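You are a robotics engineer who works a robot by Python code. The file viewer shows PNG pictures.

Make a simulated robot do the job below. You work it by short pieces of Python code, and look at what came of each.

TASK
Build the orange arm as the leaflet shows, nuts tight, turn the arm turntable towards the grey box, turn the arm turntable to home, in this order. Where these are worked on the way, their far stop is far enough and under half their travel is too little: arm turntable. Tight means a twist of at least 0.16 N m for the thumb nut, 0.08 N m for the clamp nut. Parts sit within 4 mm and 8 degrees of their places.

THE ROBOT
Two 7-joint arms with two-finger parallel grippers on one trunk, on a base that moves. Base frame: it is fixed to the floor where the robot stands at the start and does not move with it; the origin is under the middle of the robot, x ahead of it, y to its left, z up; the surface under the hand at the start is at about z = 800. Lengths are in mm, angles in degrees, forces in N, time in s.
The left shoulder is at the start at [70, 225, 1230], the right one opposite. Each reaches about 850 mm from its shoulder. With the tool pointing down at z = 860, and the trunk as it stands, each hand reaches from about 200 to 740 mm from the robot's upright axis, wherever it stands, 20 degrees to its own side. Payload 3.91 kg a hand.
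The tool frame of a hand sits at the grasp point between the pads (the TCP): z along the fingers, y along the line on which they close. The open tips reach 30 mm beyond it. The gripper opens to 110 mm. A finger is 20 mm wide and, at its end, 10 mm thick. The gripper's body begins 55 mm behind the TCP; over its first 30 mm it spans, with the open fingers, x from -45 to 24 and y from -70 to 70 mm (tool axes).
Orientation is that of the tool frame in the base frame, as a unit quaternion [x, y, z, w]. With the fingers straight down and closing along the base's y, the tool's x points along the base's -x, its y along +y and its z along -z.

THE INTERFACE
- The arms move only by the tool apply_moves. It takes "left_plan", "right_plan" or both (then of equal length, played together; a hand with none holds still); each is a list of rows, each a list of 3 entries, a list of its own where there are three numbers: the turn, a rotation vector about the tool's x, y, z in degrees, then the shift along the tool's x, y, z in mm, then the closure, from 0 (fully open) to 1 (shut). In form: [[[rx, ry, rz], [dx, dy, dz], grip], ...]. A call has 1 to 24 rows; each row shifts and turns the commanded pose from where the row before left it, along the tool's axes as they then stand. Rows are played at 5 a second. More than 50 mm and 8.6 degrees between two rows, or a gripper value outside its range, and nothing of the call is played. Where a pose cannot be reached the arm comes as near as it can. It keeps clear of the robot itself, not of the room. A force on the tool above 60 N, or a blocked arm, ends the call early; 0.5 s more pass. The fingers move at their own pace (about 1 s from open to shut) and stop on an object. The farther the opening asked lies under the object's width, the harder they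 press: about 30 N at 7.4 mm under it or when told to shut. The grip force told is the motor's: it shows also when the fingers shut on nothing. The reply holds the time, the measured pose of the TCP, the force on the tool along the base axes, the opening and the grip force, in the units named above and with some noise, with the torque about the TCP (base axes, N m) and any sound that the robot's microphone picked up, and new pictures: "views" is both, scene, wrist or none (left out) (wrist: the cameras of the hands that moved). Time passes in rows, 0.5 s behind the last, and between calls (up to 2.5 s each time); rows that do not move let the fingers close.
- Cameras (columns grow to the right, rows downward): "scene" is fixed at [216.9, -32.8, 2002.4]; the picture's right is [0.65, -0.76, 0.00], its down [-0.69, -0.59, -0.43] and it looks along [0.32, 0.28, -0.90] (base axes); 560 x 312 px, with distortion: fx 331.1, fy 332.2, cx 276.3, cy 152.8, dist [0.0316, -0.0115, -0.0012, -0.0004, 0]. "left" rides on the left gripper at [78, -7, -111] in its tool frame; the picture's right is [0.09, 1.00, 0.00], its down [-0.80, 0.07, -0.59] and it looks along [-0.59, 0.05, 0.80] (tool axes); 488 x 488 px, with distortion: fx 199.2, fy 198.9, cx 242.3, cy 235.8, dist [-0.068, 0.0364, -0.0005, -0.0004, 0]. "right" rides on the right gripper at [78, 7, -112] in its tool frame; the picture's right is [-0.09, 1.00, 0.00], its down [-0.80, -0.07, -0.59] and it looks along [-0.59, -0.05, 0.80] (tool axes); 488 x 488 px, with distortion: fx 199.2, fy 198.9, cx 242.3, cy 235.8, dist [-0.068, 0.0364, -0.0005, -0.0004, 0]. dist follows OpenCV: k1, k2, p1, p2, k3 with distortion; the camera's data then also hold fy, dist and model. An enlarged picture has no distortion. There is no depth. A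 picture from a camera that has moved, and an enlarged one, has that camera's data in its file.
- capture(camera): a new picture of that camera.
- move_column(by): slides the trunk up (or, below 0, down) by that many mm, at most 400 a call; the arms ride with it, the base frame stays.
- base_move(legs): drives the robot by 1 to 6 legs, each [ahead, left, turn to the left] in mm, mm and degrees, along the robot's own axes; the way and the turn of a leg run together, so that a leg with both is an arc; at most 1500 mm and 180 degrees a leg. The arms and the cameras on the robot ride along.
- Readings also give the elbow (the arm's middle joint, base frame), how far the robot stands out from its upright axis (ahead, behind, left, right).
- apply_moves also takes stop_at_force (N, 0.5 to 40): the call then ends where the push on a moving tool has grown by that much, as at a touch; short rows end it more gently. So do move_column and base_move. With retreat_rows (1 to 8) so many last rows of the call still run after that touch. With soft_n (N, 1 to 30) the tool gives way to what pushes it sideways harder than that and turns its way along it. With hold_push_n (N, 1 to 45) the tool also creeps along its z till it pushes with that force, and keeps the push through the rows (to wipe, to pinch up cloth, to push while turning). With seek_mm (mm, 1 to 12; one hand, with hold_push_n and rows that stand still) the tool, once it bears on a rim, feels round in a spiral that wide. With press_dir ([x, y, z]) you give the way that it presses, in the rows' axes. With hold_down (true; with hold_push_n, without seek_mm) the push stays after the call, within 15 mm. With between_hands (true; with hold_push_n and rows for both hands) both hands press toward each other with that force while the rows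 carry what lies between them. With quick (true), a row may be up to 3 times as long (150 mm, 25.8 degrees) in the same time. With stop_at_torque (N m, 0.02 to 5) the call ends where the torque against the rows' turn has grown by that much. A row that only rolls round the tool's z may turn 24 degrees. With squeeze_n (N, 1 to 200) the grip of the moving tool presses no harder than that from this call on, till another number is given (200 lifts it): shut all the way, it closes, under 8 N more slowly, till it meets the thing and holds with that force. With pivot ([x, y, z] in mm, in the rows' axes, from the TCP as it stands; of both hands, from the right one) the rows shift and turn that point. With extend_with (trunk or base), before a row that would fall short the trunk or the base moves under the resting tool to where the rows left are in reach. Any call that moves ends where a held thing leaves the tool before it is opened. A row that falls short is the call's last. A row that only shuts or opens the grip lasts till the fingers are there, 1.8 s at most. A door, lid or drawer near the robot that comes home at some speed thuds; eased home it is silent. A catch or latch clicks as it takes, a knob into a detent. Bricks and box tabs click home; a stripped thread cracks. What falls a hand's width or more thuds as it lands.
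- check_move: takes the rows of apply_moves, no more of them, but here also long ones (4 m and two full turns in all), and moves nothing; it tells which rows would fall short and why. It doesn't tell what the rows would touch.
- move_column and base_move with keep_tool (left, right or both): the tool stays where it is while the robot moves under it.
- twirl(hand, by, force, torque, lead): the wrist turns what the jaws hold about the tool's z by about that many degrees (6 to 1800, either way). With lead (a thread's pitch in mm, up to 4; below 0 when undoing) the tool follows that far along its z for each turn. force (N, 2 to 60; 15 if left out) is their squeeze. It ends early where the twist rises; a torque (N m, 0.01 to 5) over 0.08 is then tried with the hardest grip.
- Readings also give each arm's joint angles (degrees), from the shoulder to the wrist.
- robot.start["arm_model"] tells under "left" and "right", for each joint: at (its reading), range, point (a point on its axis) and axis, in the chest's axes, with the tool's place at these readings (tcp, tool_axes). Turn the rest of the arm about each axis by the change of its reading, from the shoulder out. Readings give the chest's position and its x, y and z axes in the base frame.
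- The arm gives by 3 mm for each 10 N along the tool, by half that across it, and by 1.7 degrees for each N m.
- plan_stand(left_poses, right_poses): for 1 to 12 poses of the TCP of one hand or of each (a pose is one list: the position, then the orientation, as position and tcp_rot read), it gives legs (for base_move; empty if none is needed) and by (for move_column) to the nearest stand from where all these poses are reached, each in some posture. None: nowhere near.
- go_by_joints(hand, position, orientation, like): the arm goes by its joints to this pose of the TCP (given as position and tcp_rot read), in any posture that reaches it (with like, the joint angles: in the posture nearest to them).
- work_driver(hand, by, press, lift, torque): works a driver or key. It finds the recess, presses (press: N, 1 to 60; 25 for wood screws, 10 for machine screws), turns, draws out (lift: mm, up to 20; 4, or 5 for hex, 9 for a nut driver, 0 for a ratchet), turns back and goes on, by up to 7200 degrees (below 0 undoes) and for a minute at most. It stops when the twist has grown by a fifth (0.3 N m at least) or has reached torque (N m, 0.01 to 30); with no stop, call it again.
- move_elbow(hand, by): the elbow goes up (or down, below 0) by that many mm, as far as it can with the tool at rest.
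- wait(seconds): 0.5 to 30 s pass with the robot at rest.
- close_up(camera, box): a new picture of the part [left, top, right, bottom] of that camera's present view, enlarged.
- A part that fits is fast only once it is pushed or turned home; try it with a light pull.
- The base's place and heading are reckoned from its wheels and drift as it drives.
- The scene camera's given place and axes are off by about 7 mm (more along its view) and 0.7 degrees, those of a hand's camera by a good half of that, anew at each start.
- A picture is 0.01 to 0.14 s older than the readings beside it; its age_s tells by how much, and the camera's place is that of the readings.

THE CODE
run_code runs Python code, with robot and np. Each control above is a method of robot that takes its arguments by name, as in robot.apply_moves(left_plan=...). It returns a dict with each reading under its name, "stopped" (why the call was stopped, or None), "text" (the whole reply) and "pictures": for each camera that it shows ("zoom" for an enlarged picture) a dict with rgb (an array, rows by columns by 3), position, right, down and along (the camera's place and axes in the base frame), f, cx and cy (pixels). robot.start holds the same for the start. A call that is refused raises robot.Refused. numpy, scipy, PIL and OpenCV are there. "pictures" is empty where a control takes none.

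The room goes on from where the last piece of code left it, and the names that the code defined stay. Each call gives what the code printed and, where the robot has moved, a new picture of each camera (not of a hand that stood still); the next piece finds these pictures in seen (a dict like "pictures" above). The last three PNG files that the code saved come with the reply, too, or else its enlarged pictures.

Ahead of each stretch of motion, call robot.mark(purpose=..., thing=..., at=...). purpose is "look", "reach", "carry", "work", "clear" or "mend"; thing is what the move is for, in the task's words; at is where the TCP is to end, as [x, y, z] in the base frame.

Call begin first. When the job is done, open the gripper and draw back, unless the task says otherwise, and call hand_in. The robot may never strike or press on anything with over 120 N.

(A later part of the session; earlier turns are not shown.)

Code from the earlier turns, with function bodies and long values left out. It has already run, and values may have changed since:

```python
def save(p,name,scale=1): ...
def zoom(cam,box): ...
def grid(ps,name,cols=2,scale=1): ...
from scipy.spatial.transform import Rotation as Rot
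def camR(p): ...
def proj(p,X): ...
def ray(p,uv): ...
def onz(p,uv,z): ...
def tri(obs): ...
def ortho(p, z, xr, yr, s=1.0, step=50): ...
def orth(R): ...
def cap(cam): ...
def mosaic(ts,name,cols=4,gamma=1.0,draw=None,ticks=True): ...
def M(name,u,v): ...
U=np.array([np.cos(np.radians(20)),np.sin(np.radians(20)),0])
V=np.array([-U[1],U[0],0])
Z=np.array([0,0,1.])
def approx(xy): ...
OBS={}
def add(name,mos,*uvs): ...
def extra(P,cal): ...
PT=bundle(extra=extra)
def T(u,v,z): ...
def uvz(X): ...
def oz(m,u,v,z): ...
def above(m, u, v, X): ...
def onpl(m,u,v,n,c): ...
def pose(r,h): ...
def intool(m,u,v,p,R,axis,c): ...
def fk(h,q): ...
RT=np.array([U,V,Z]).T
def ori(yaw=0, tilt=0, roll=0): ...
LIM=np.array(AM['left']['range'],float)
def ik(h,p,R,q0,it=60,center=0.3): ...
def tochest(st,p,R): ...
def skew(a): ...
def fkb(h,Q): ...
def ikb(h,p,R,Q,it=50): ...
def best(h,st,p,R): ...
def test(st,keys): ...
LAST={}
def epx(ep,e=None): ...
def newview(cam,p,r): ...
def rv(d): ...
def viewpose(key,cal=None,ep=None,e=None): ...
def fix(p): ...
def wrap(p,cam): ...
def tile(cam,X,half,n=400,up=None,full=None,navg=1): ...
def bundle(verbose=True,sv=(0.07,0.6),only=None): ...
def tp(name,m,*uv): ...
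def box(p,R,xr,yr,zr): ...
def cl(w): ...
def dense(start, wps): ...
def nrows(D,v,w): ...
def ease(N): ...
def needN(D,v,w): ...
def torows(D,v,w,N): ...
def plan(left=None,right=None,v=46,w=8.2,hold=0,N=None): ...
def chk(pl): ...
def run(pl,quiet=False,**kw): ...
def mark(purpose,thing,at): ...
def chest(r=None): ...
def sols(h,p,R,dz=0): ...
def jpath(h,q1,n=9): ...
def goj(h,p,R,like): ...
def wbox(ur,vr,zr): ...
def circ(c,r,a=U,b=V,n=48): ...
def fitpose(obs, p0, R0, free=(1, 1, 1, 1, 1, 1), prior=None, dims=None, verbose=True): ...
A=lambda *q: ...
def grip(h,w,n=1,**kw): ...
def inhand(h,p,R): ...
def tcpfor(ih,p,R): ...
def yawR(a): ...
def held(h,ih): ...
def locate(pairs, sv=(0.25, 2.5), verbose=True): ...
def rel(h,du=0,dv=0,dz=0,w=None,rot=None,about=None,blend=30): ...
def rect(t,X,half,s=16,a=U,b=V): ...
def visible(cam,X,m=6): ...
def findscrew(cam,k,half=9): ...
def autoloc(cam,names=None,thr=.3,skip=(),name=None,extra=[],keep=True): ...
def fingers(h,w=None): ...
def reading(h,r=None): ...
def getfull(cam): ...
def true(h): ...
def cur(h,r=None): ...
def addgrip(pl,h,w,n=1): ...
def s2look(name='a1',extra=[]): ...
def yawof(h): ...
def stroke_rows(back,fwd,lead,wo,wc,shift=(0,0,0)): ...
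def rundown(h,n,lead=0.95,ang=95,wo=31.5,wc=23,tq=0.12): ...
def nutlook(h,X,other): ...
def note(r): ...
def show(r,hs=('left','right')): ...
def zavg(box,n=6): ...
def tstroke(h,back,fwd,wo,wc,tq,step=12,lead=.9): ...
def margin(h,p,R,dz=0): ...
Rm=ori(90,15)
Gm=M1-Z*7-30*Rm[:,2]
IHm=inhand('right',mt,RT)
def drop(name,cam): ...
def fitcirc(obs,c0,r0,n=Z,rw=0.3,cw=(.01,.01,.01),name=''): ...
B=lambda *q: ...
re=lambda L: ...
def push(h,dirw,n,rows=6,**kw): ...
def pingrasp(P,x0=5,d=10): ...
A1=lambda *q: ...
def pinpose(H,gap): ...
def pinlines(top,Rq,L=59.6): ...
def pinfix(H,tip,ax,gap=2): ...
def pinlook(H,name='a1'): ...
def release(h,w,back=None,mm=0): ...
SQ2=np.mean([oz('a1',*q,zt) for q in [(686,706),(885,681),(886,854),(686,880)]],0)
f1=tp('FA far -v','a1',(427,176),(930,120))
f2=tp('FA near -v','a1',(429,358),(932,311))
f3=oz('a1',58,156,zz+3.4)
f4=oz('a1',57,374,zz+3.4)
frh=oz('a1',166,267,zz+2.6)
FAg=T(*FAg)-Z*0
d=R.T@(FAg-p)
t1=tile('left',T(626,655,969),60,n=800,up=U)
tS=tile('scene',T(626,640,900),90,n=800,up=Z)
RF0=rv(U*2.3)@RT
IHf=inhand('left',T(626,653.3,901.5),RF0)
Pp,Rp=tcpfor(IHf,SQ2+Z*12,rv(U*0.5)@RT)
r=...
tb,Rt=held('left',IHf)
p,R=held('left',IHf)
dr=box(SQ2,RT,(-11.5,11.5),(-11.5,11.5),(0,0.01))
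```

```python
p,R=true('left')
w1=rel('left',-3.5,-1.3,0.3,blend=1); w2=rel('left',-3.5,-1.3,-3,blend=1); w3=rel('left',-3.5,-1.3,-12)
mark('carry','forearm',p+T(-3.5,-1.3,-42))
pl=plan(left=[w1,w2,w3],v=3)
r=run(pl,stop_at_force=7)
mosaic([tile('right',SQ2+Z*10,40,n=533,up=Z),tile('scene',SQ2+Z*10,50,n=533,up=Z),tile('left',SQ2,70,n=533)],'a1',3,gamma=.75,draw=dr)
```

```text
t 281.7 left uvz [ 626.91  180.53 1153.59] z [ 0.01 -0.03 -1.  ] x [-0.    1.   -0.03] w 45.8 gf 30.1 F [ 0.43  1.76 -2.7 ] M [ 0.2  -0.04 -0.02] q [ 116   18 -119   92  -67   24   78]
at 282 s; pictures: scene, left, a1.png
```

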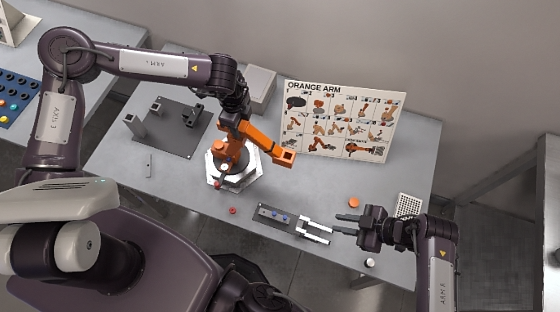

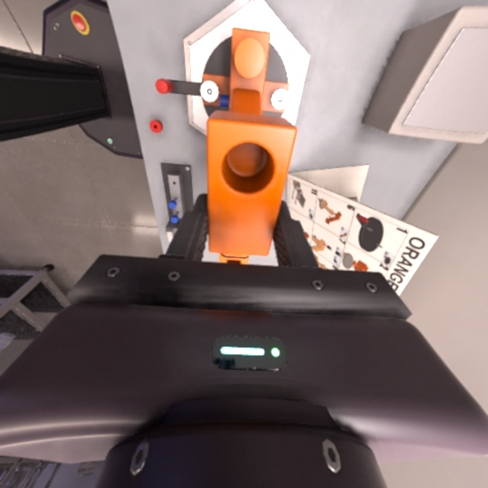

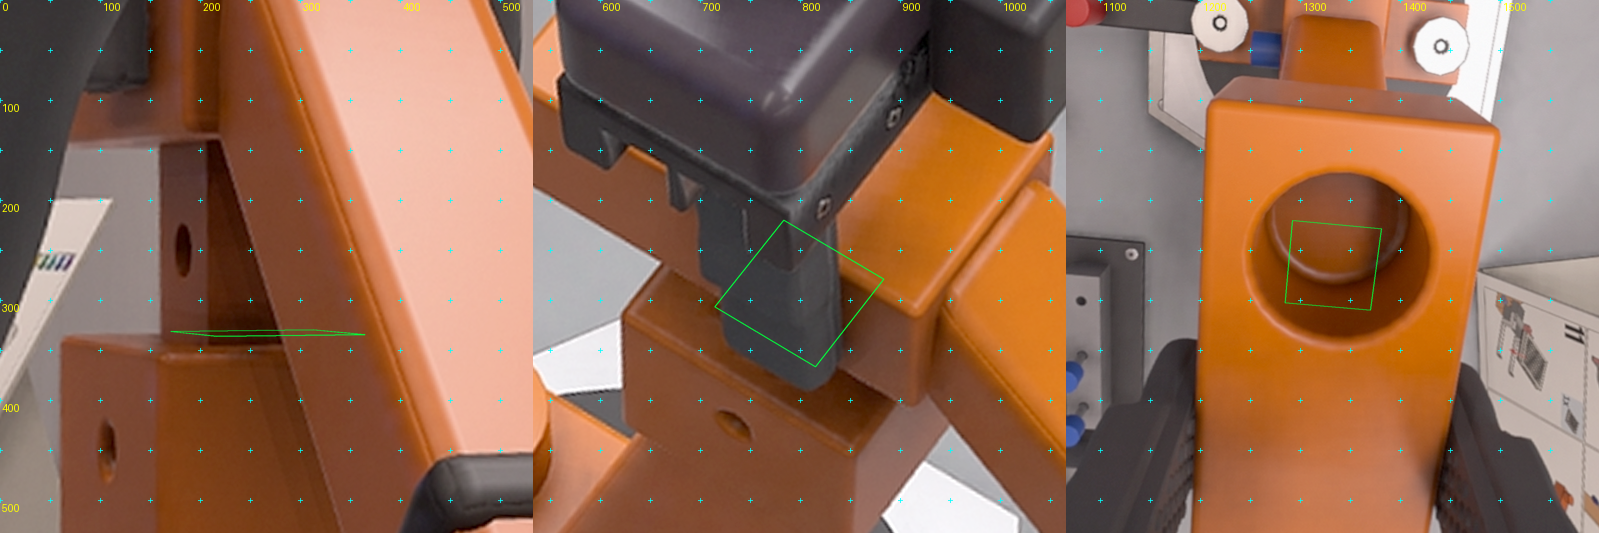

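```python
pl=plan(left=[rel('left',0,0.3,-36)],v=5)
r=run(pl,stop_at_force=8)
mosaic([tile('right',SQ2+Z*0,40,n=533,up=Z),tile('scene',SQ2+Z*10,50,n=533,up=Z),tile('left',SQ2,70,n=533)],'a1',3,gamma=.75)
```

```text
|| stopped in row 9 (left hand): the force on the tool changed by as much as was asked; the commanded pose now lies on the row's line, as far along as the tool got
t 284.0 left uvz [ 626.72  179.42 1123.69] z [ 0.01 -0.02 -1.  ] x [-0.    1.   -0.02] w 45.8 gf 30.1 F [ 0.36  0.4  -0.7 ] M [ 0.29 -0.01  0.01] q [ 113   18 -120   92  -66   21   78]
at 284 s; pictures: scene, left, a1.png
```

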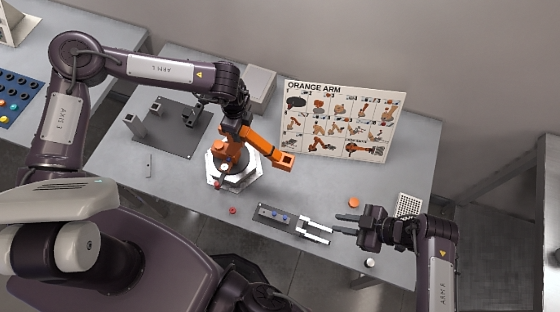

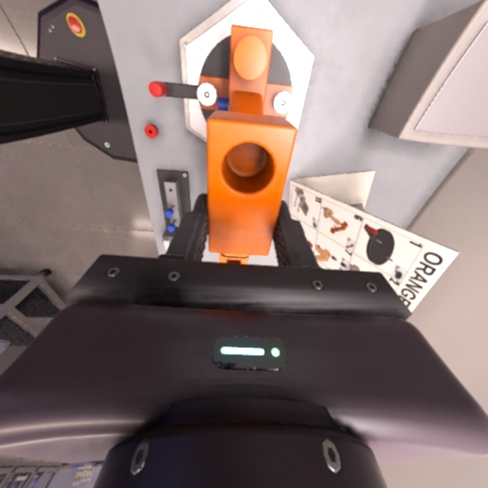

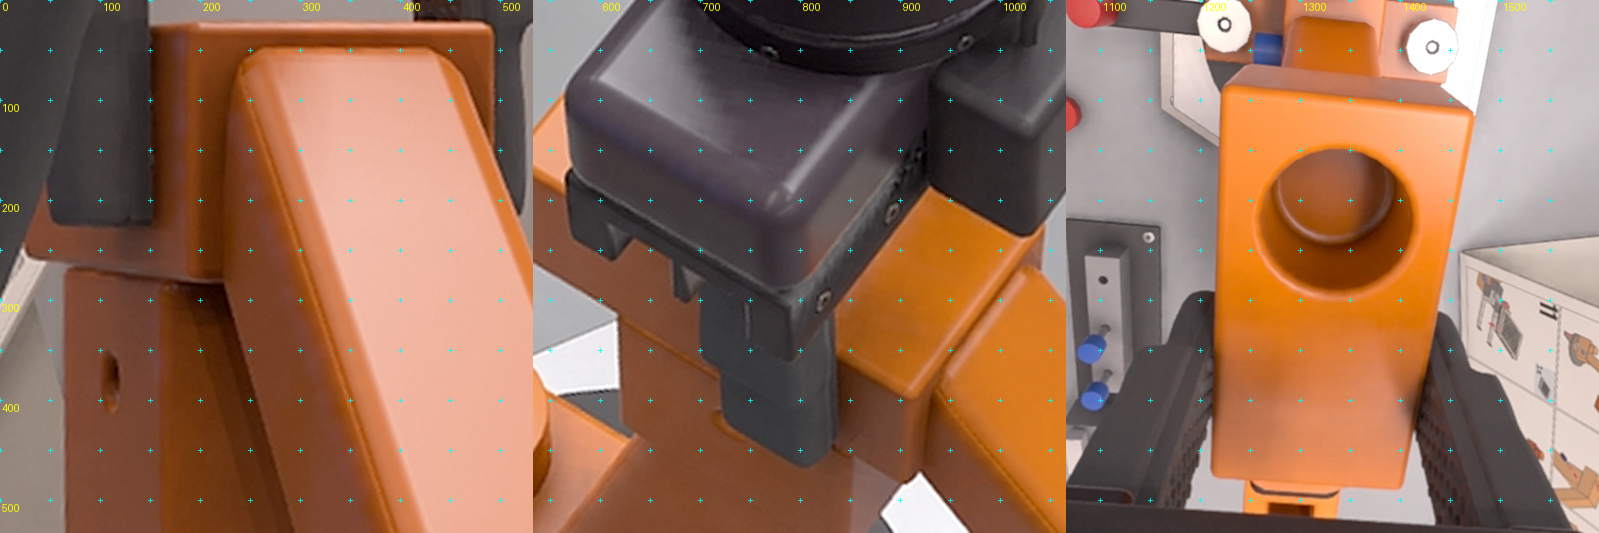

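```python
mark('work','forearm',true('left')[0])
r=push('left',-Z,12,rows=5)
mosaic([tile('right',SQ2+Z*0,40,n=533,up=Z),tile('scene',SQ2+Z*10,50,n=533,up=Z),tile('left',SQ2+V*25+Z*33,35,n=533)],'a1',3,gamma=.75)
```

```text
t 285.1 left uvz [ 627.75  179.05 1123.79] z [ 0.   -0.03 -1.  ] x [-0.    1.   -0.03] w 45.9 gf 30.0 F [0.61 0.91 7.47] M [ 0.56  0.07 -0.01] q [ 113   18 -120   91  -66   21   78]
at 285 s; pictures: scene, a1.png
```

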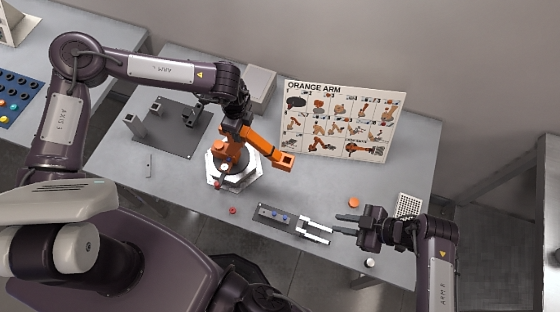

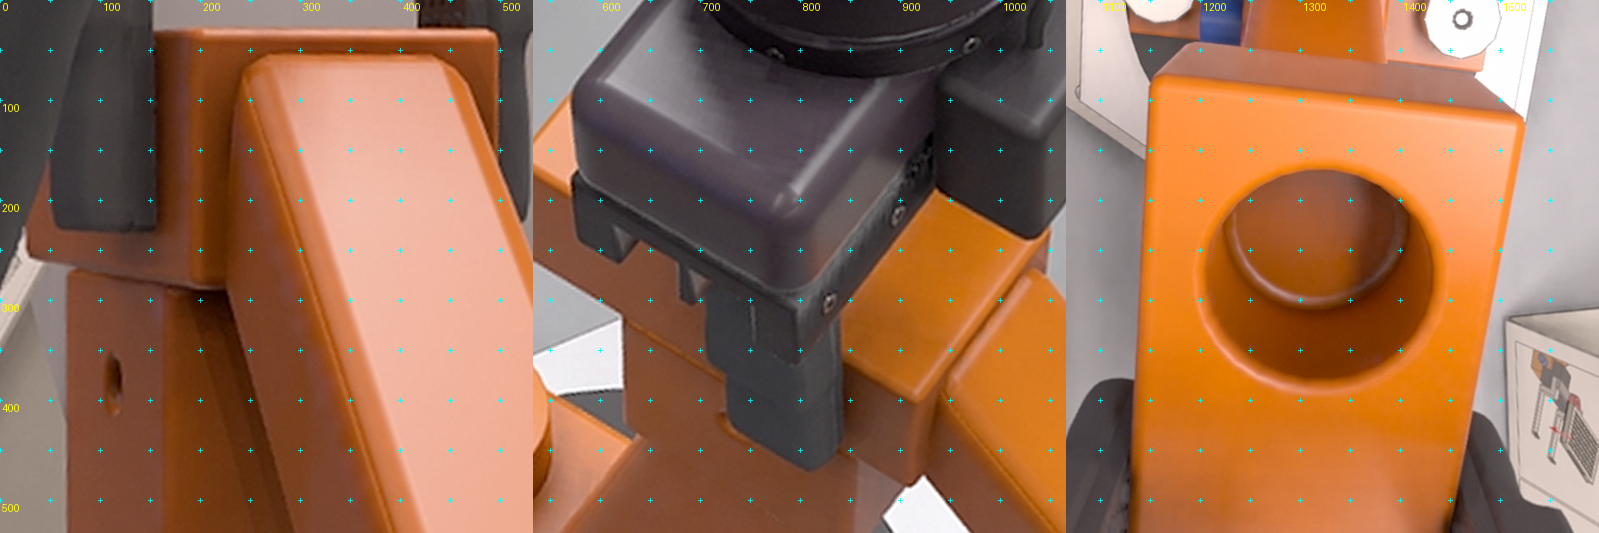

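```python
mark('clear','forearm',true('left')[0])
r=release('left',66,Z,4)
autoloc('left',thr=.55,name='a2'); autoloc('right',thr=.55,name='a3')
Wg=SQ2-V*168+Z*(33.5-114)
mosaic([tile('left',SQ2+V*25+Z*33,30,n=533,up=V),tile('right',Wg,45,n=533,up=Z),tile('scene',Wg,45,n=533,up=Z)],'a1',3,gamma=.75)
```

```text
t 286.0 left uvz [ 627.51  178.39 1121.89] z [ 0.01 -0.03 -1.  ] x [-0.    1.   -0.03] w 65.7 gf 0.1 F [ 0.13 -1.11  0.4 ] M [ 0.    0.   -0.04] q [ 112   18 -119   92  -65   21   78]
  h1 score 0.26 [-2.05 -2.66] no
  h2 score 0.01 [-5.69  0.12] no
  h3 score 0.08 [6.48 4.62] no
  h4 score 0.29 [-1.47  1.96] no
  h6 score 0.28 [-0.07 -0.68] no
  rs1 score 0.67 [ 0.65 -0.86] 
  h1 score 0.75 [-0.73 -3.91] 
  h2 score 0.67 [-1.01 -3.19] 
  h3 score 0.71 [-1.3  -3.22] 
  h4 score 0.12 [-6.35 -1.19] no
  h5 score 0.02 [ 0.78 -3.08] no
  h6 score 0.77 [-0.99 -4.69] 
  rs1 score 0.74 [-0.61 -3.34] 
  rs2 score 0.59 [-5.56  4.24] 
  rs3 score 0.06 [ 4.19 -3.31] no
view shift uvz [-7.66  7.66  2.37] rot [-0.38 -0.26 -0.86] res [0.57 0.38 0.94 2.38 1.21 2.24]
at 286 s; pictures: scene, left, a2.png, a3.png, a1.png
```

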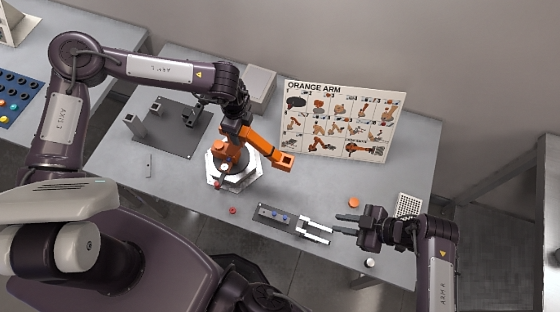

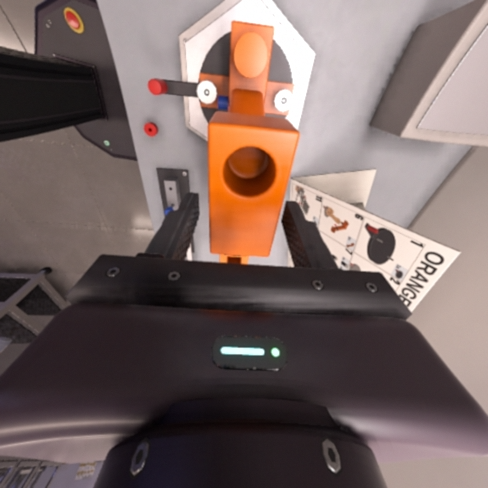

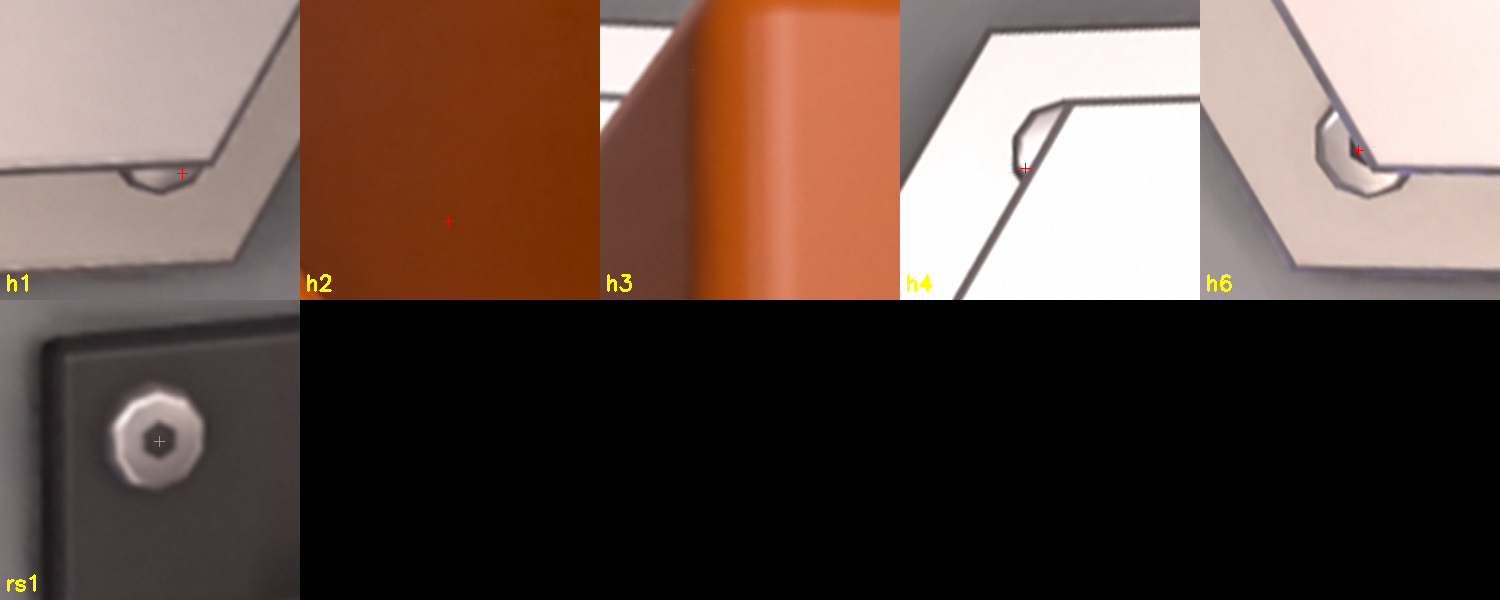

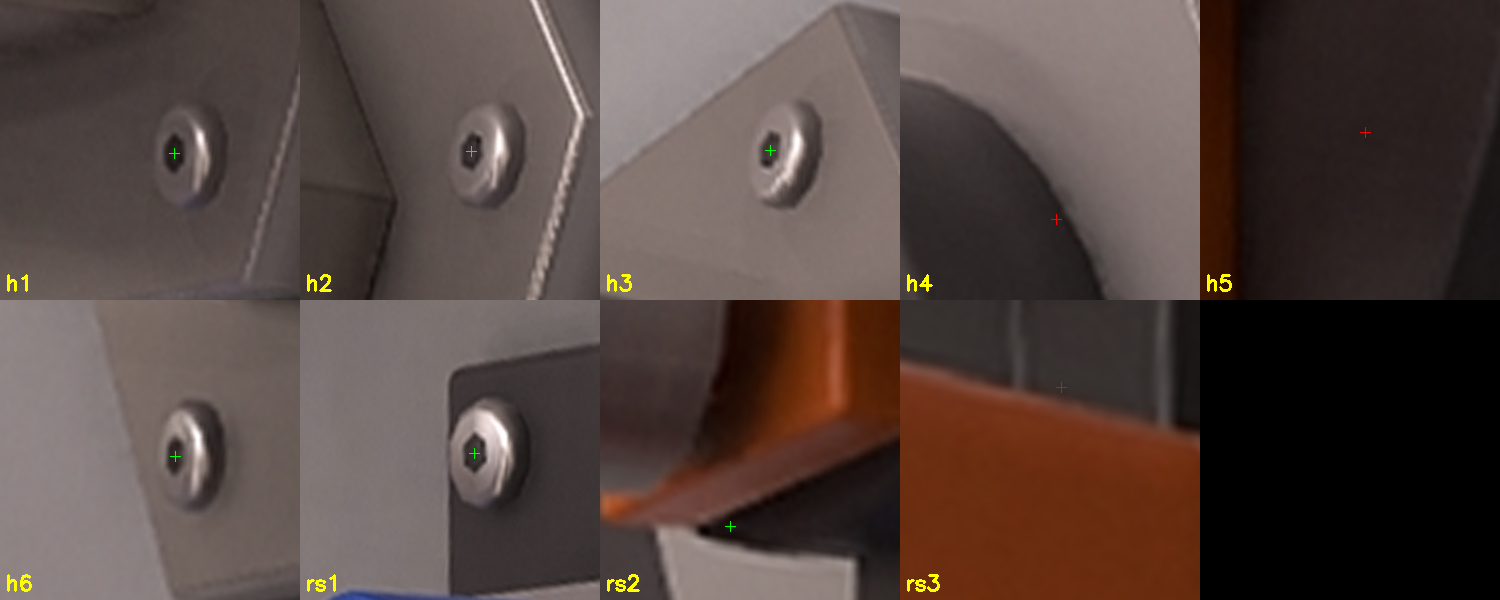

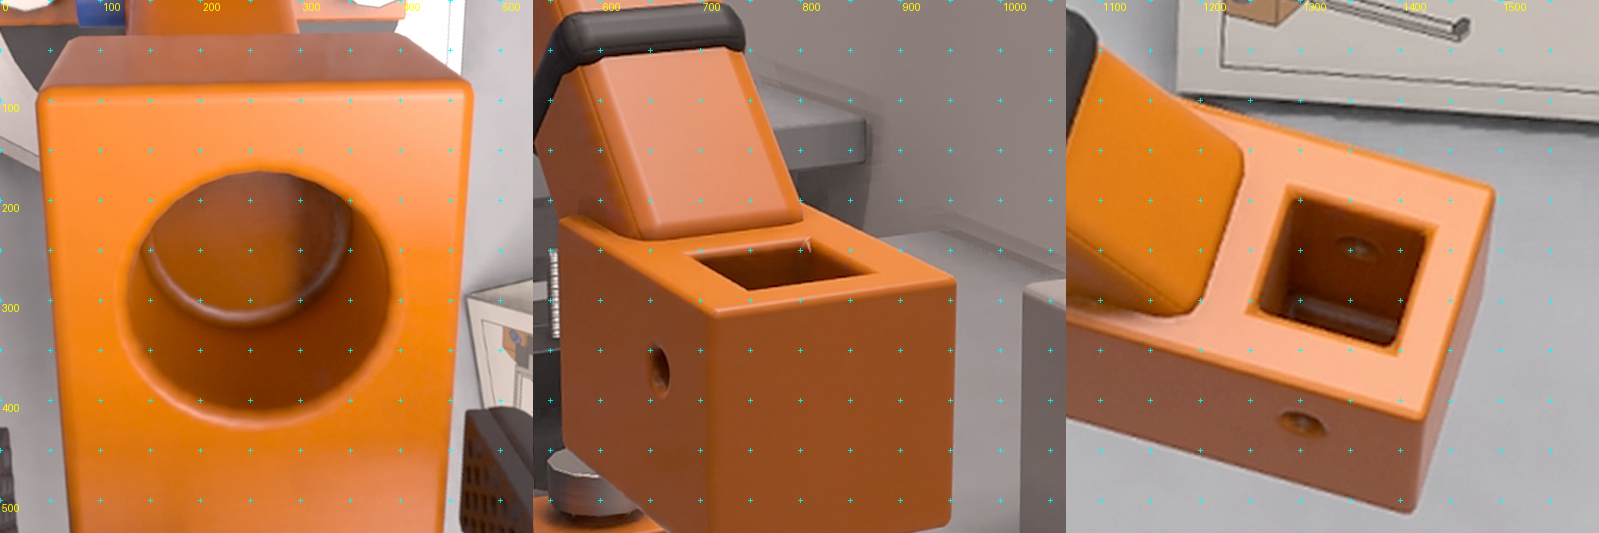

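```python
drop('rs2','right'); autoloc('right',['h1','h2','h3','h6','rs1'],thr=.55)
autoloc('left',['rs1','h6'],thr=.25,keep=False)
# wrist socket corners
c1=tp('sock -u+v','a1',(683,254),(1246,313)); c2=tp('sock +u+v','a1',(810,238),(1288,184)); c3=tp('sock +u-v','a1',(879,272),(1438,226)); c4=tp('sock -u-v','a1',(750,291),(1399,353))
tp('blk -u-v','a1',(712,314),(1425,419)); tp('blk +u-v','a1',(956,279),(1495,187))
PH3=tp('pin hole 3','a1',(659,370),(1302,423))
SQ3=(c1+c2+c3+c4)/4; print(uvz(SQ3))
hole=[A(*q) for q in [(256,164),(340,183),(395,240),(403,300),(375,375),(310,420),(250,430),(180,412),(130,360),(115,300),(130,230),(185,180)]]
for zt in (1120,1121,1122):
    c=fitcirc(hole,T(628.5,220,zt),14.5,cw=(.001,.001,10),rw=0.001)
    print([uvz(oz('a1',*q,zt)) for q in [(38,88),(472,85)]])
```

```text
h1 score 0.75 [-0.75 -3.92] 
  h2 score 0.67 [-1.01 -3.19] 
  h3 score 0.71 [-1.3  -3.23] 
  h6 score 0.78 [-0.99 -4.68] 
  rs1 score 0.74 [-0.61 -3.34] 
view shift uvz [0.38 1.46 0.48] rot [ 0.09  0.08 -0.06] res [0.06 0.03 0.03 0.04 0.03]
  rs1 score 0.66 [ 0.65 -0.85] 
  h6 score 0.28 [-0.06 -0.68] 
view shift uvz [-0.08  0.42 -0.22] rot [ 0.    0.01 -0.18] res [0.03 0.03]
sock -u+v              [ 616.17   38.35 1007.73] [0.09, 0.09]
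sock +u+v              [ 640.91   38.52 1007.71] [0.13, 0.13]
sock +u-v              [ 640.43   12.02 1007.6 ] [0.36, 0.36]
sock -u-v              [ 616.3    11.73 1007.41] [0.17, 0.17]
blk -u-v               [ 606.17    4.3  1006.71] [0.27, 0.27]
blk +u-v               [ 650.79    4.81 1006.67] [0.17, 0.17]
pin hole 3             [605.85  25.6  991.92] [0.07, 0.07]
[ 628.45   25.16 1007.61]
 centre [ 627.96  216.05 1120.  ] r 16.54 rms 0.21
[array([ 604.74,  240.83, 1120.  ]), array([ 651.08,  240.37, 1120.  ])]
 centre [ 627.89  216.44 1121.  ] r 16.39 rms 0.21
[array([ 604.88,  240.99, 1121.  ]), array([ 650.79,  240.54, 1121.  ])]
 centre [ 627.81  216.83 1122.  ] r 16.24 rms 0.21
[array([ 605.01,  241.15, 1122.  ]), array([ 650.51,  240.7 , 1122.  ])]
at 286 s; pictures: 1047_zoom.png, 1048_zoom.png, 1049_zoom.png
```

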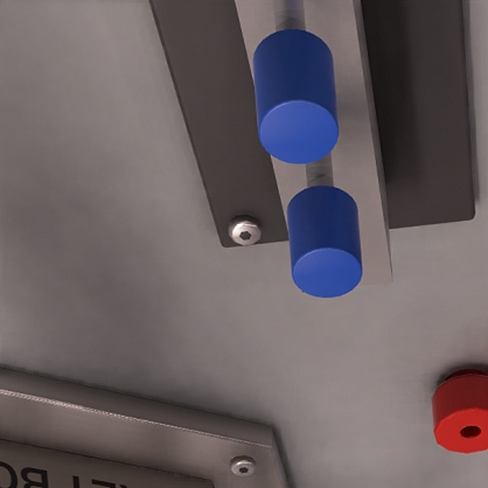

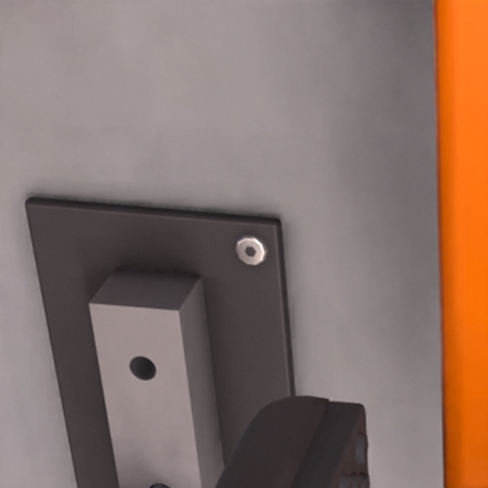

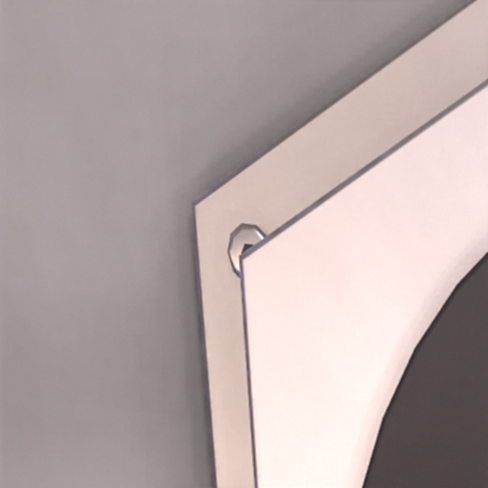

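```python
H2=T(627.9,216.5,1121)
print(chest()[0],uvz(chest()[0]))
Gh=T(751.5,487,886); Ph=T(628.45,19,1007.6+36)
for yaw in (-90,90):
  for tilt in (-20,0,20):
    for roll in (0,):
        R=ori(yaw,tilt,roll)
        print(yaw,tilt,'pick',margin('left',Gh,R),'|',margin('left',Gh,R,-60),'| place',margin('left',Ph,R),'| over',margin('left',T(628,250,1260),R))
Rm2=ori(90,15)
Gm2=PT['m2']-Z*7-Rm2@[0,0,30]; 
print(uvz(Gm2),margin('right',Gm2,Rm2)); print(margin('right',H2+Z*(13.5-7)-Rm2@[0,0,30],Rm2),margin('right',H2+Z*(60)-Rm2@[0,0,30],Rm2))
print(IHm, uvz(Gm), Rm, uvz(PT['m1']))
print(LAST['r']['left_joint angles'],LAST['r']['right_joint angles'],LIM)
```

```text
[  57.39  187.51 1378.07] [ 118.06  156.57 1378.07]
-90 -20 pick  24 [ 50  20 -30  26 -45 -67 -38] |  18 [  81   19 -129   33  -66   11   28] | place   0 [  46  -23  -44   49   12 -112  -53] | over   8 [ 139    2 -139   89  -74   47   69]
-90 0 pick  12 [  70   17 -135   16  -49   38   26] |  24 [  81   28 -123   35  -60   25   21] | place   9 [  91  -14 -110   50  -74   14   70] | over  15 [ 138   22 -132   96  -66   41   72]
-90 20 pick   7 [  65   22 -140    9  -22   63   42] |  21 [  77   29 -126   24  -51   51   18] | place  29 [  89    6 -106   72  -55   10   74] | over  21 [ 128   43 -118  101  -63   36   69]
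90 -20 pick   7 [  66   22 -140   11  -22   63 -137] |  13 [  78   30 -127   27  -48   51 -159] | place  29 [  89    6 -106   72  -55   10 -106] | over  24 [ 131   41 -123  101  -60   38 -110]
90 0 pick  12 [  70   17 -134   14  -50   39 -155] |  17 [  83   28 -128   37  -56   28 -155] | place   8 [  90  -13 -109   49  -76   12 -111] | over  12 [ 134   24 -126   95  -72   38 -111]
90 20 pick  24 [ 50  20 -30  26 -44 -67 142] |  17 [  80   19 -129   32  -67   11 -153] | place   0 [  46  -23  -44   49   13 -112  126] | over   8 [ 138    3 -138   88  -76   45 -112]
[ 442.92 -349.21  863.64]  38 [  63   71 -107   73  -46   18   -1]
 24 [ 108    1 -110   75  -60   27   75]  24 [ 116    1 -112   76  -59   35   78]
(array([-1.15, -0.11, 23.47]), array([[ 0.  , -0.97, -0.26],
       [-1.  , -0.  , -0.  ],
       [ 0.  ,  0.26, -0.97]])) [683.11 -25.56 863.64] [[ 0.33 -0.94 -0.09]
 [-0.91 -0.34  0.24]
 [-0.26  0.   -0.97]] [683.11 -17.8  841.66]
[112.5, 18.1, -119.4, 91.8, -65.2, 20.6, 78.2] [38.0, 86.2, -51.8, 98.4, -70.0, 49.9, 7.9] [[ -66.  170.]
 [ -23.  147.]
 [-147.  147.]
 [   2.  144.]
 [ -84.   84.]
 [-115.  115.]
 [-172.  172.]]
at 286 s; pictures: none, as the robot has not moved
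```

```python
Rh=ori(-90,3)
p,R=true('left')
Lw=[(p+Z*50,R,66,25),(T(690,330,1170),Rh,60,80),(Gh+Z*110-V*10,Rh,56,40),(Gh+Z*35,Rh,56,0)]
Rw=[(Gm2+Z*90,Rm2,46,50),(Gm2+Z*20,Rm2,46,0)]
pl=plan(left=Lw,right=Rw); r=chk(pl)
if 'would fall short' not in r['text']:
    mark('reach','motor 2 and black hand part',Gm2)
    r=run(pl)
    autoloc('left',thr=.6,name='a3')
    mosaic([tile('left',T(751.5,480,871),70,n=533,up=-V),tile('scene',T(751.5,480,871),70,n=533,up=Z),tile('right',PT['m2'],35,n=533,up=V)],'a1',3,gamma=.6,draw=[circ(PT['m2'],13),PT['s3']]+fingers('left')+fingers('right'))
```

```text
13 rows: every row is in reach
t 290.3 left uvz [751.17 488.37 920.33] z [-0.   -0.05 -1.  ] x [-0.    1.   -0.05] w 56.9 gf 0.1 F [0.43 0.59 0.1 ] M [ 0.01 -0.   -0.03] q [  79   28 -126   34  -54   29   24]
t 290.3 right uvz [ 443.38 -348.44  883.2 ] z [ 0.    0.26 -0.96] x [ 0.   -0.96 -0.26] w 45.5 gf 0.1 F [-1.35  0.38 -0.7 ] M [-0.01 -0.02 -0.04] q [ 33  72 -63  73 -61   9 -11]
  h5 score 0.85 [1.22 1.97] 
  rs2 score 0.62 [1.46 1.49] 
view shift uvz [-0.37 -0.33  1.19] rot [-0.04  0.05  0.02] res [0.02 0.02]
at 290 s; pictures: scene, right, left, a3.png, a1.png
```

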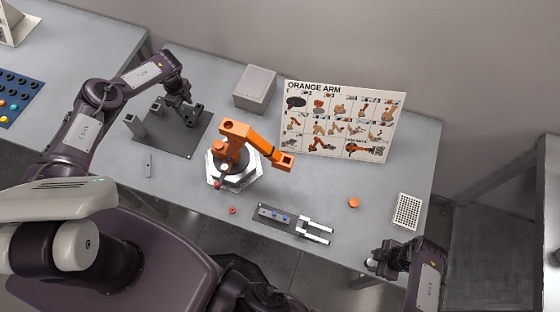

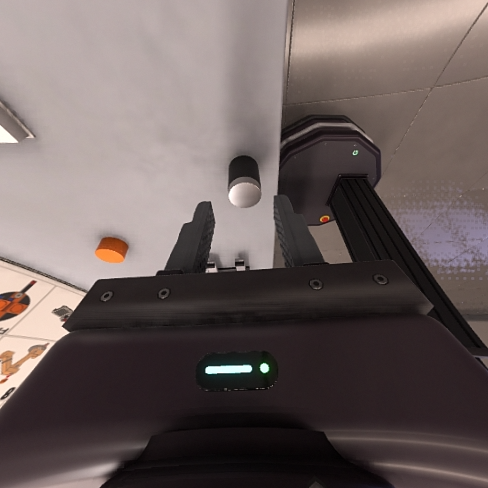

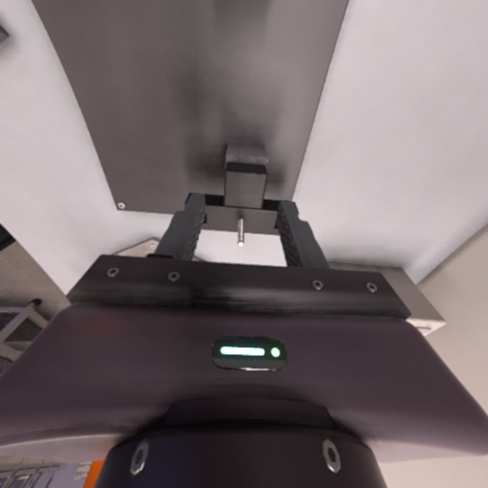

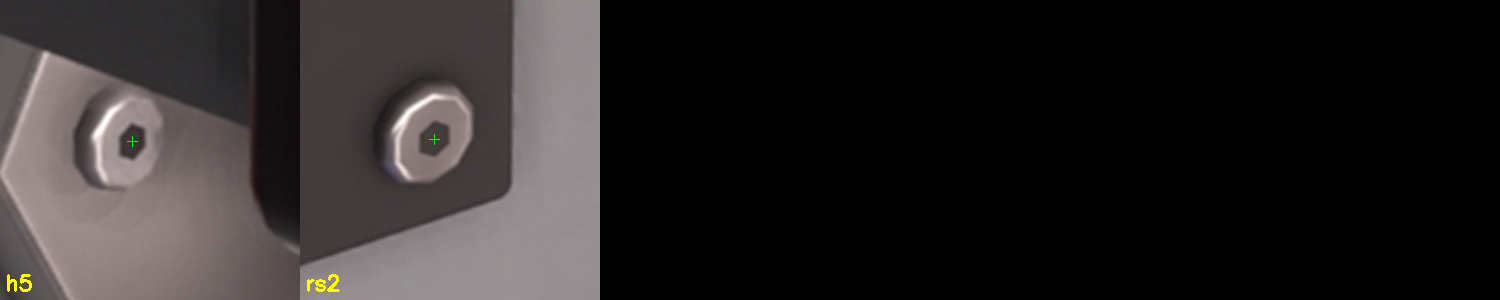

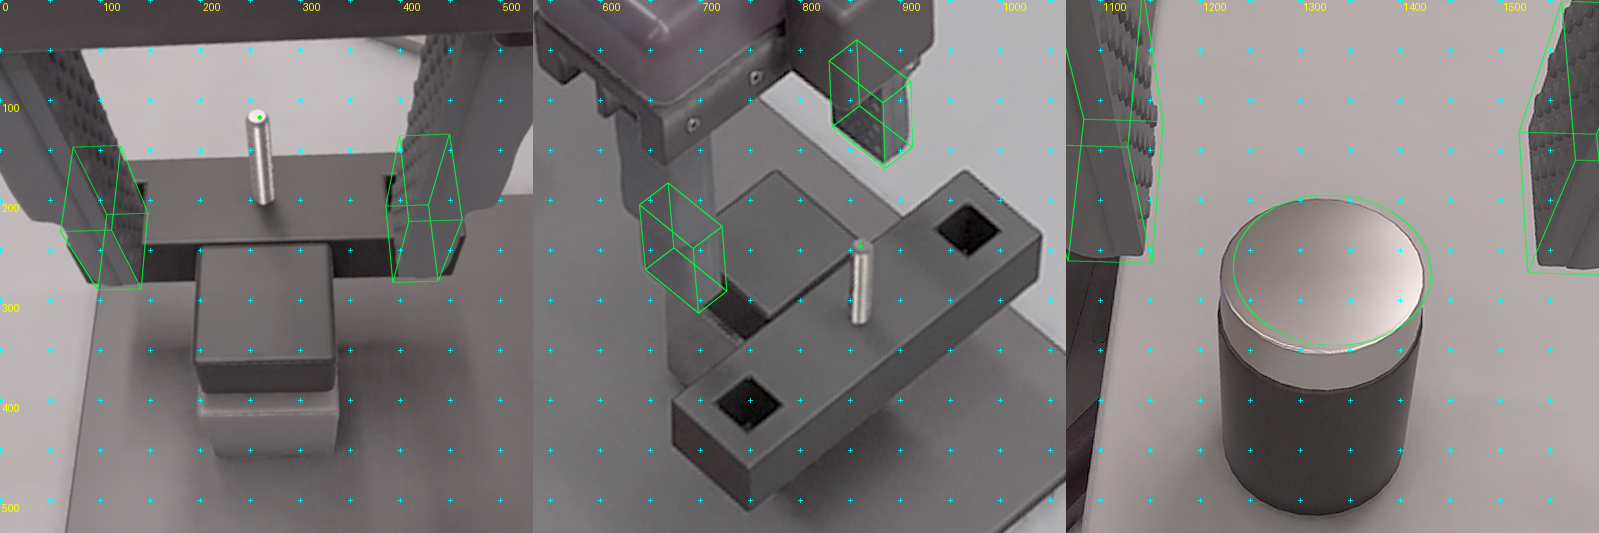

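```python
st=tp('stud top','a1',(258,116),(862,244)); sbse=tp('stud base','a1',(264,200),(859,318))
n1=tp('neck +u+v','a1',(335,360),(776,170)); n2=tp('neck -u-v','a1',(199,244),(770,315))
zb=sbse[2]
for nm,q in dict(a=(672,398),b=(749,469),c=(1041,238),d=(964,169),h1=(749,403),h2=(969,230)).items(): print(nm,uvz(oz('a1',*q,zb)))
for q in [(199,244),(331,243),(194,364),(335,360)]: print(uvz(oz('a1',*q,n1[2])))
X=oz('a1',194,364,n1[2]); print('neck bottom',uvz(above('a1',203,395,X)))
print('bar bottom',uvz(above('a1',748,510,oz('a1',749,469,zb))))
print('stand',[uvz(onpl('a1',*q,V,511)) for q in [(198,415),(339,411)]])
m2=fitcirc([A(*q) for q in [(1221,272),(1250,220),(1322,199),(1395,222),(1423,278),(1390,333),(1320,353),(1250,328)]],PT['m2'],13,cw=(.001,.001,10))
print(uvz(true('right')[0]),uvz(true('left')[0]))
```

```text
stud top               [751.93 457.23 903.41] [0.08, 0.08]
stud base              [752.08 457.88 869.51] [0.05, 0.05]
neck +u+v              [747.65 504.68 886.47] [14.35, 14.35]
neck -u-v              [755.26 475.68 864.33] [15.9, 15.9]
a [699.59 473.25 869.51]
b [698.9  443.58 869.51]
c [804.64 443.12 869.51]
d [805.91 473.24 869.51]
h1 [712.89 458.36 869.51]
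h2 [792.75 458.11 869.51]
[767.03 482.22 886.47]
[735.12 482.87 886.47]
[766.65 513.23 886.47]
[735.64 512.88 886.47]
neck bottom [766.65 513.23 866.54]
bar bottom [698.9  443.58 850.13]
stand [array([771.69, 511.  , 843.  ]), array([732.85, 511.  , 844.69])]
 centre [ 441.68 -342.43  841.66] r 13.22 rms 0.11
[ 443.38 -348.44  883.2 ] [750.75 487.96 921.57]
at 290 s; pictures: none, as the robot has not moved
```

```python
n1=tp('neck +u+v','a1',(194,364),(776,170)); n2=tp('neck -u-v','a1',(331,243),(770,315))
zn=(n1[2]+n2[2])/2
NK=[oz('a1',*q,zn) for q in [(199,244),(331,243),(194,364),(335,360)]]
for q in NK: print(uvz(q))
print('neck bottom',uvz(above('a1',203,395,NK[2])))
print('stand',[uvz(onpl('a1',*q,V,511)) for q in [(198,415),(339,411)]])
```

```text
neck +u+v              [769.05 507.   870.68] [0.13, 0.13]
neck -u-v              [734.52 473.66 871.7 ] [0.35, 0.35]
[769.51 472.82 871.19]
[734.18 473.54 871.19]
[769.09 507.15 871.19]
[734.75 506.77 871.19]
neck bottom [769.09 507.15 849.13]
stand [array([771.69, 511.  , 843.  ]), array([732.85, 511.  , 844.69])]
at 290 s; pictures: none, as the robot has not moved
```

```python
Gh=T(751.9,490,886); Gm2=m2-Z*7-Rm2@[0,0,30]
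pl=plan(left=[(Gh+Z*18,Rh,54,8),(Gh,Rh,48,0)],right=[(Gm2+Z*10,Rm2,44,5),(Gm2,Rm2,38,0)],v=12)
mark('reach','motor 2 and black hand part',Gm2)
r=run(pl,stop_at_force=8,quiet=True)
if not r['stopped']:
    r=run({'left_plan':[[[0,0,0],[0,0,0],1]],'right_plan':[[[0,0,0],[0,0,0],1]]})
autoloc('left',thr=.6)
mosaic([tile('left',T(751.5,480,871),60,n=533,up=-V),tile('scene',T(751.5,480,871),70,n=533,up=Z),tile('right',m2,35,n=533,up=V)],'a1',3,gamma=.6,draw=[circ(m2,13),st]+NK)
```

```text
t 294.3 left uvz [752.58 490.51 885.83] z [ 0.01 -0.06 -1.  ] x [-0.    1.   -0.06] w 35.1 gf 29.8 F [ 1.14 -0.37  0.51] M [-0.01 -0.06 -0.03] q [  72   21 -130   21  -49   36   24]
t 294.3 right uvz [ 442.   -350.18  862.  ] z [-0.    0.26 -0.97] x [ 0.   -0.97 -0.26] w 25.7 gf 30.4 F [-0.01  0.12 -0.31] M [ 0.    0.01 -0.01] q [ 32  70 -64  69 -59   9 -12]
  rs2 score 0.62 [ 1.07 -0.08]
at 294 s; pictures: scene, right, left, a1.png
```

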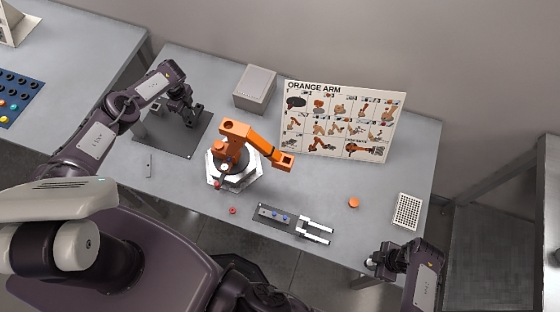

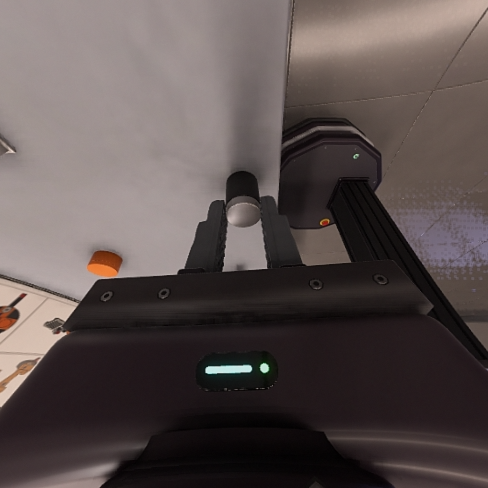

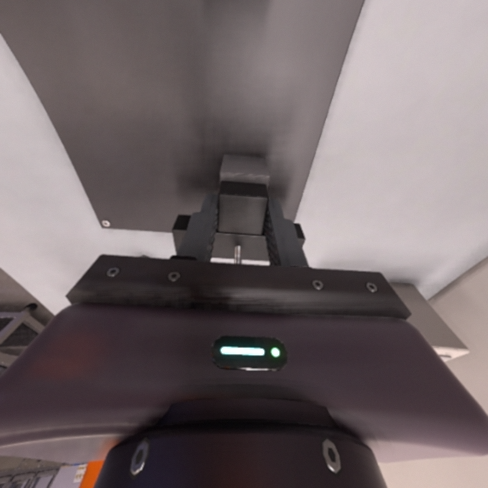

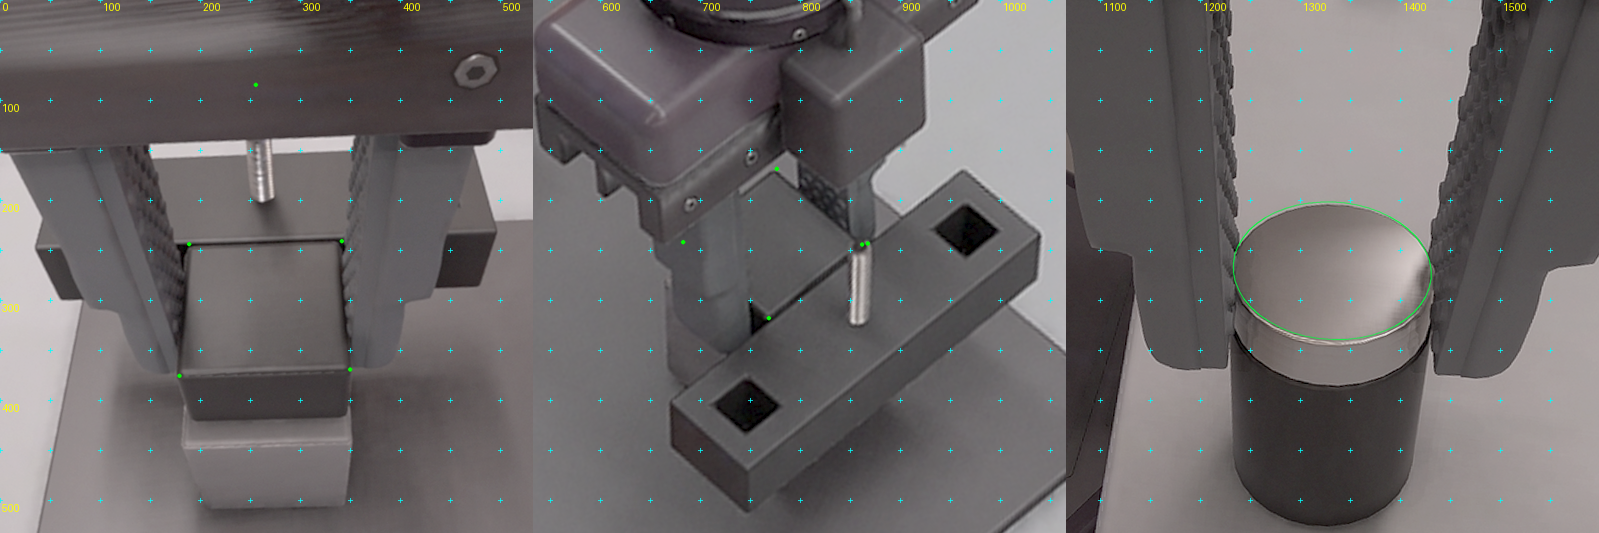

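```python
IHh=inhand('left',T(751.7,490.2,871),RT); IHm2=inhand('right',m2,RT); print(IHh[0],IHm2[0])
pm,Rmm=tcpfor(IHm2,H2+Z*(41+9),RT)
pr_,Rr_=true('right')
Rw=[(pr_+Z*60,Rr_,None,40),(T(540,-120,1150),Rmm,None,120),(pm+Z*45-V*60,Rmm,None,50),(pm+Z*12,Rmm,None,12),(pm,Rmm,None,0)]
Lw=[rel('left',0,0,65)]
pl=plan(left=Lw,right=Rw); r=chk(pl)
if 'would fall short' not in r['text']:
    mark('carry','motor 2',pm)
    r=run(pl)
    autoloc('right',thr=.6,name='a3')
    pt,Rt_=held('right',IHm2); print(uvz(pt))
    mosaic([tile('right',H2+Z*10,40,n=533,up=V),tile('scene',H2+Z*15,45,n=533,up=Z),tile('left',held('left',IHh)[0]-Z*30,60,n=533,up=-V)],'a1',3,gamma=.7,draw=[circ(H2,16.4),circ(pt,13),circ(pt-Rt_[:,2]*41,13)])
```

```text
[ 0.51 -0.95 14.82] [-2.21  0.25 21.65]
19 rows: every row is in reach
t 299.3 left uvz [751.01 489.08 950.13] z [ 0.   -0.06 -1.  ] x [-0.    1.   -0.06] w 35.1 gf 30.0 F [-0.85  1.48 -1.4 ] M [ 0.02 -0.02 -0.02] q [  83   32 -123   41  -58   25   23]
t 299.3 right uvz [ 629.84  208.93 1190.79] z [-0.    0.26 -0.97] x [ 0.   -0.97 -0.26] w 25.7 gf 30.2 F [-0.47  0.17 -0.4 ] M [ 0.03 -0.03 -0.04] q [ 110    3 -105   76  -66   27   74]
  h1 score 0.98 [-0.54 -1.35] 
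  h2 score 0.00 [ 0.37 -5.11] no
  h3 score 1.12 [-0.28 -1.34] 
  h4 score 0.31 [ 2.23 -3.59] no
  h5 score 0.00 [-0.92 -6.17] no
  h6 score 0.22 [-3.01 -5.3 ] no
  rs2 score 0.13 [ 4.9  -2.66] no
  rs3 score 0.01 [6.24 3.58] no
view shift uvz [ 0.24  0.91 -0.65] rot [ 0.06 -0.02 -0.01] res [0.01 0.01]
[ 629.84  217.67 1169.91]
at 299 s; pictures: scene, right, left, a3.png, a1.png
```

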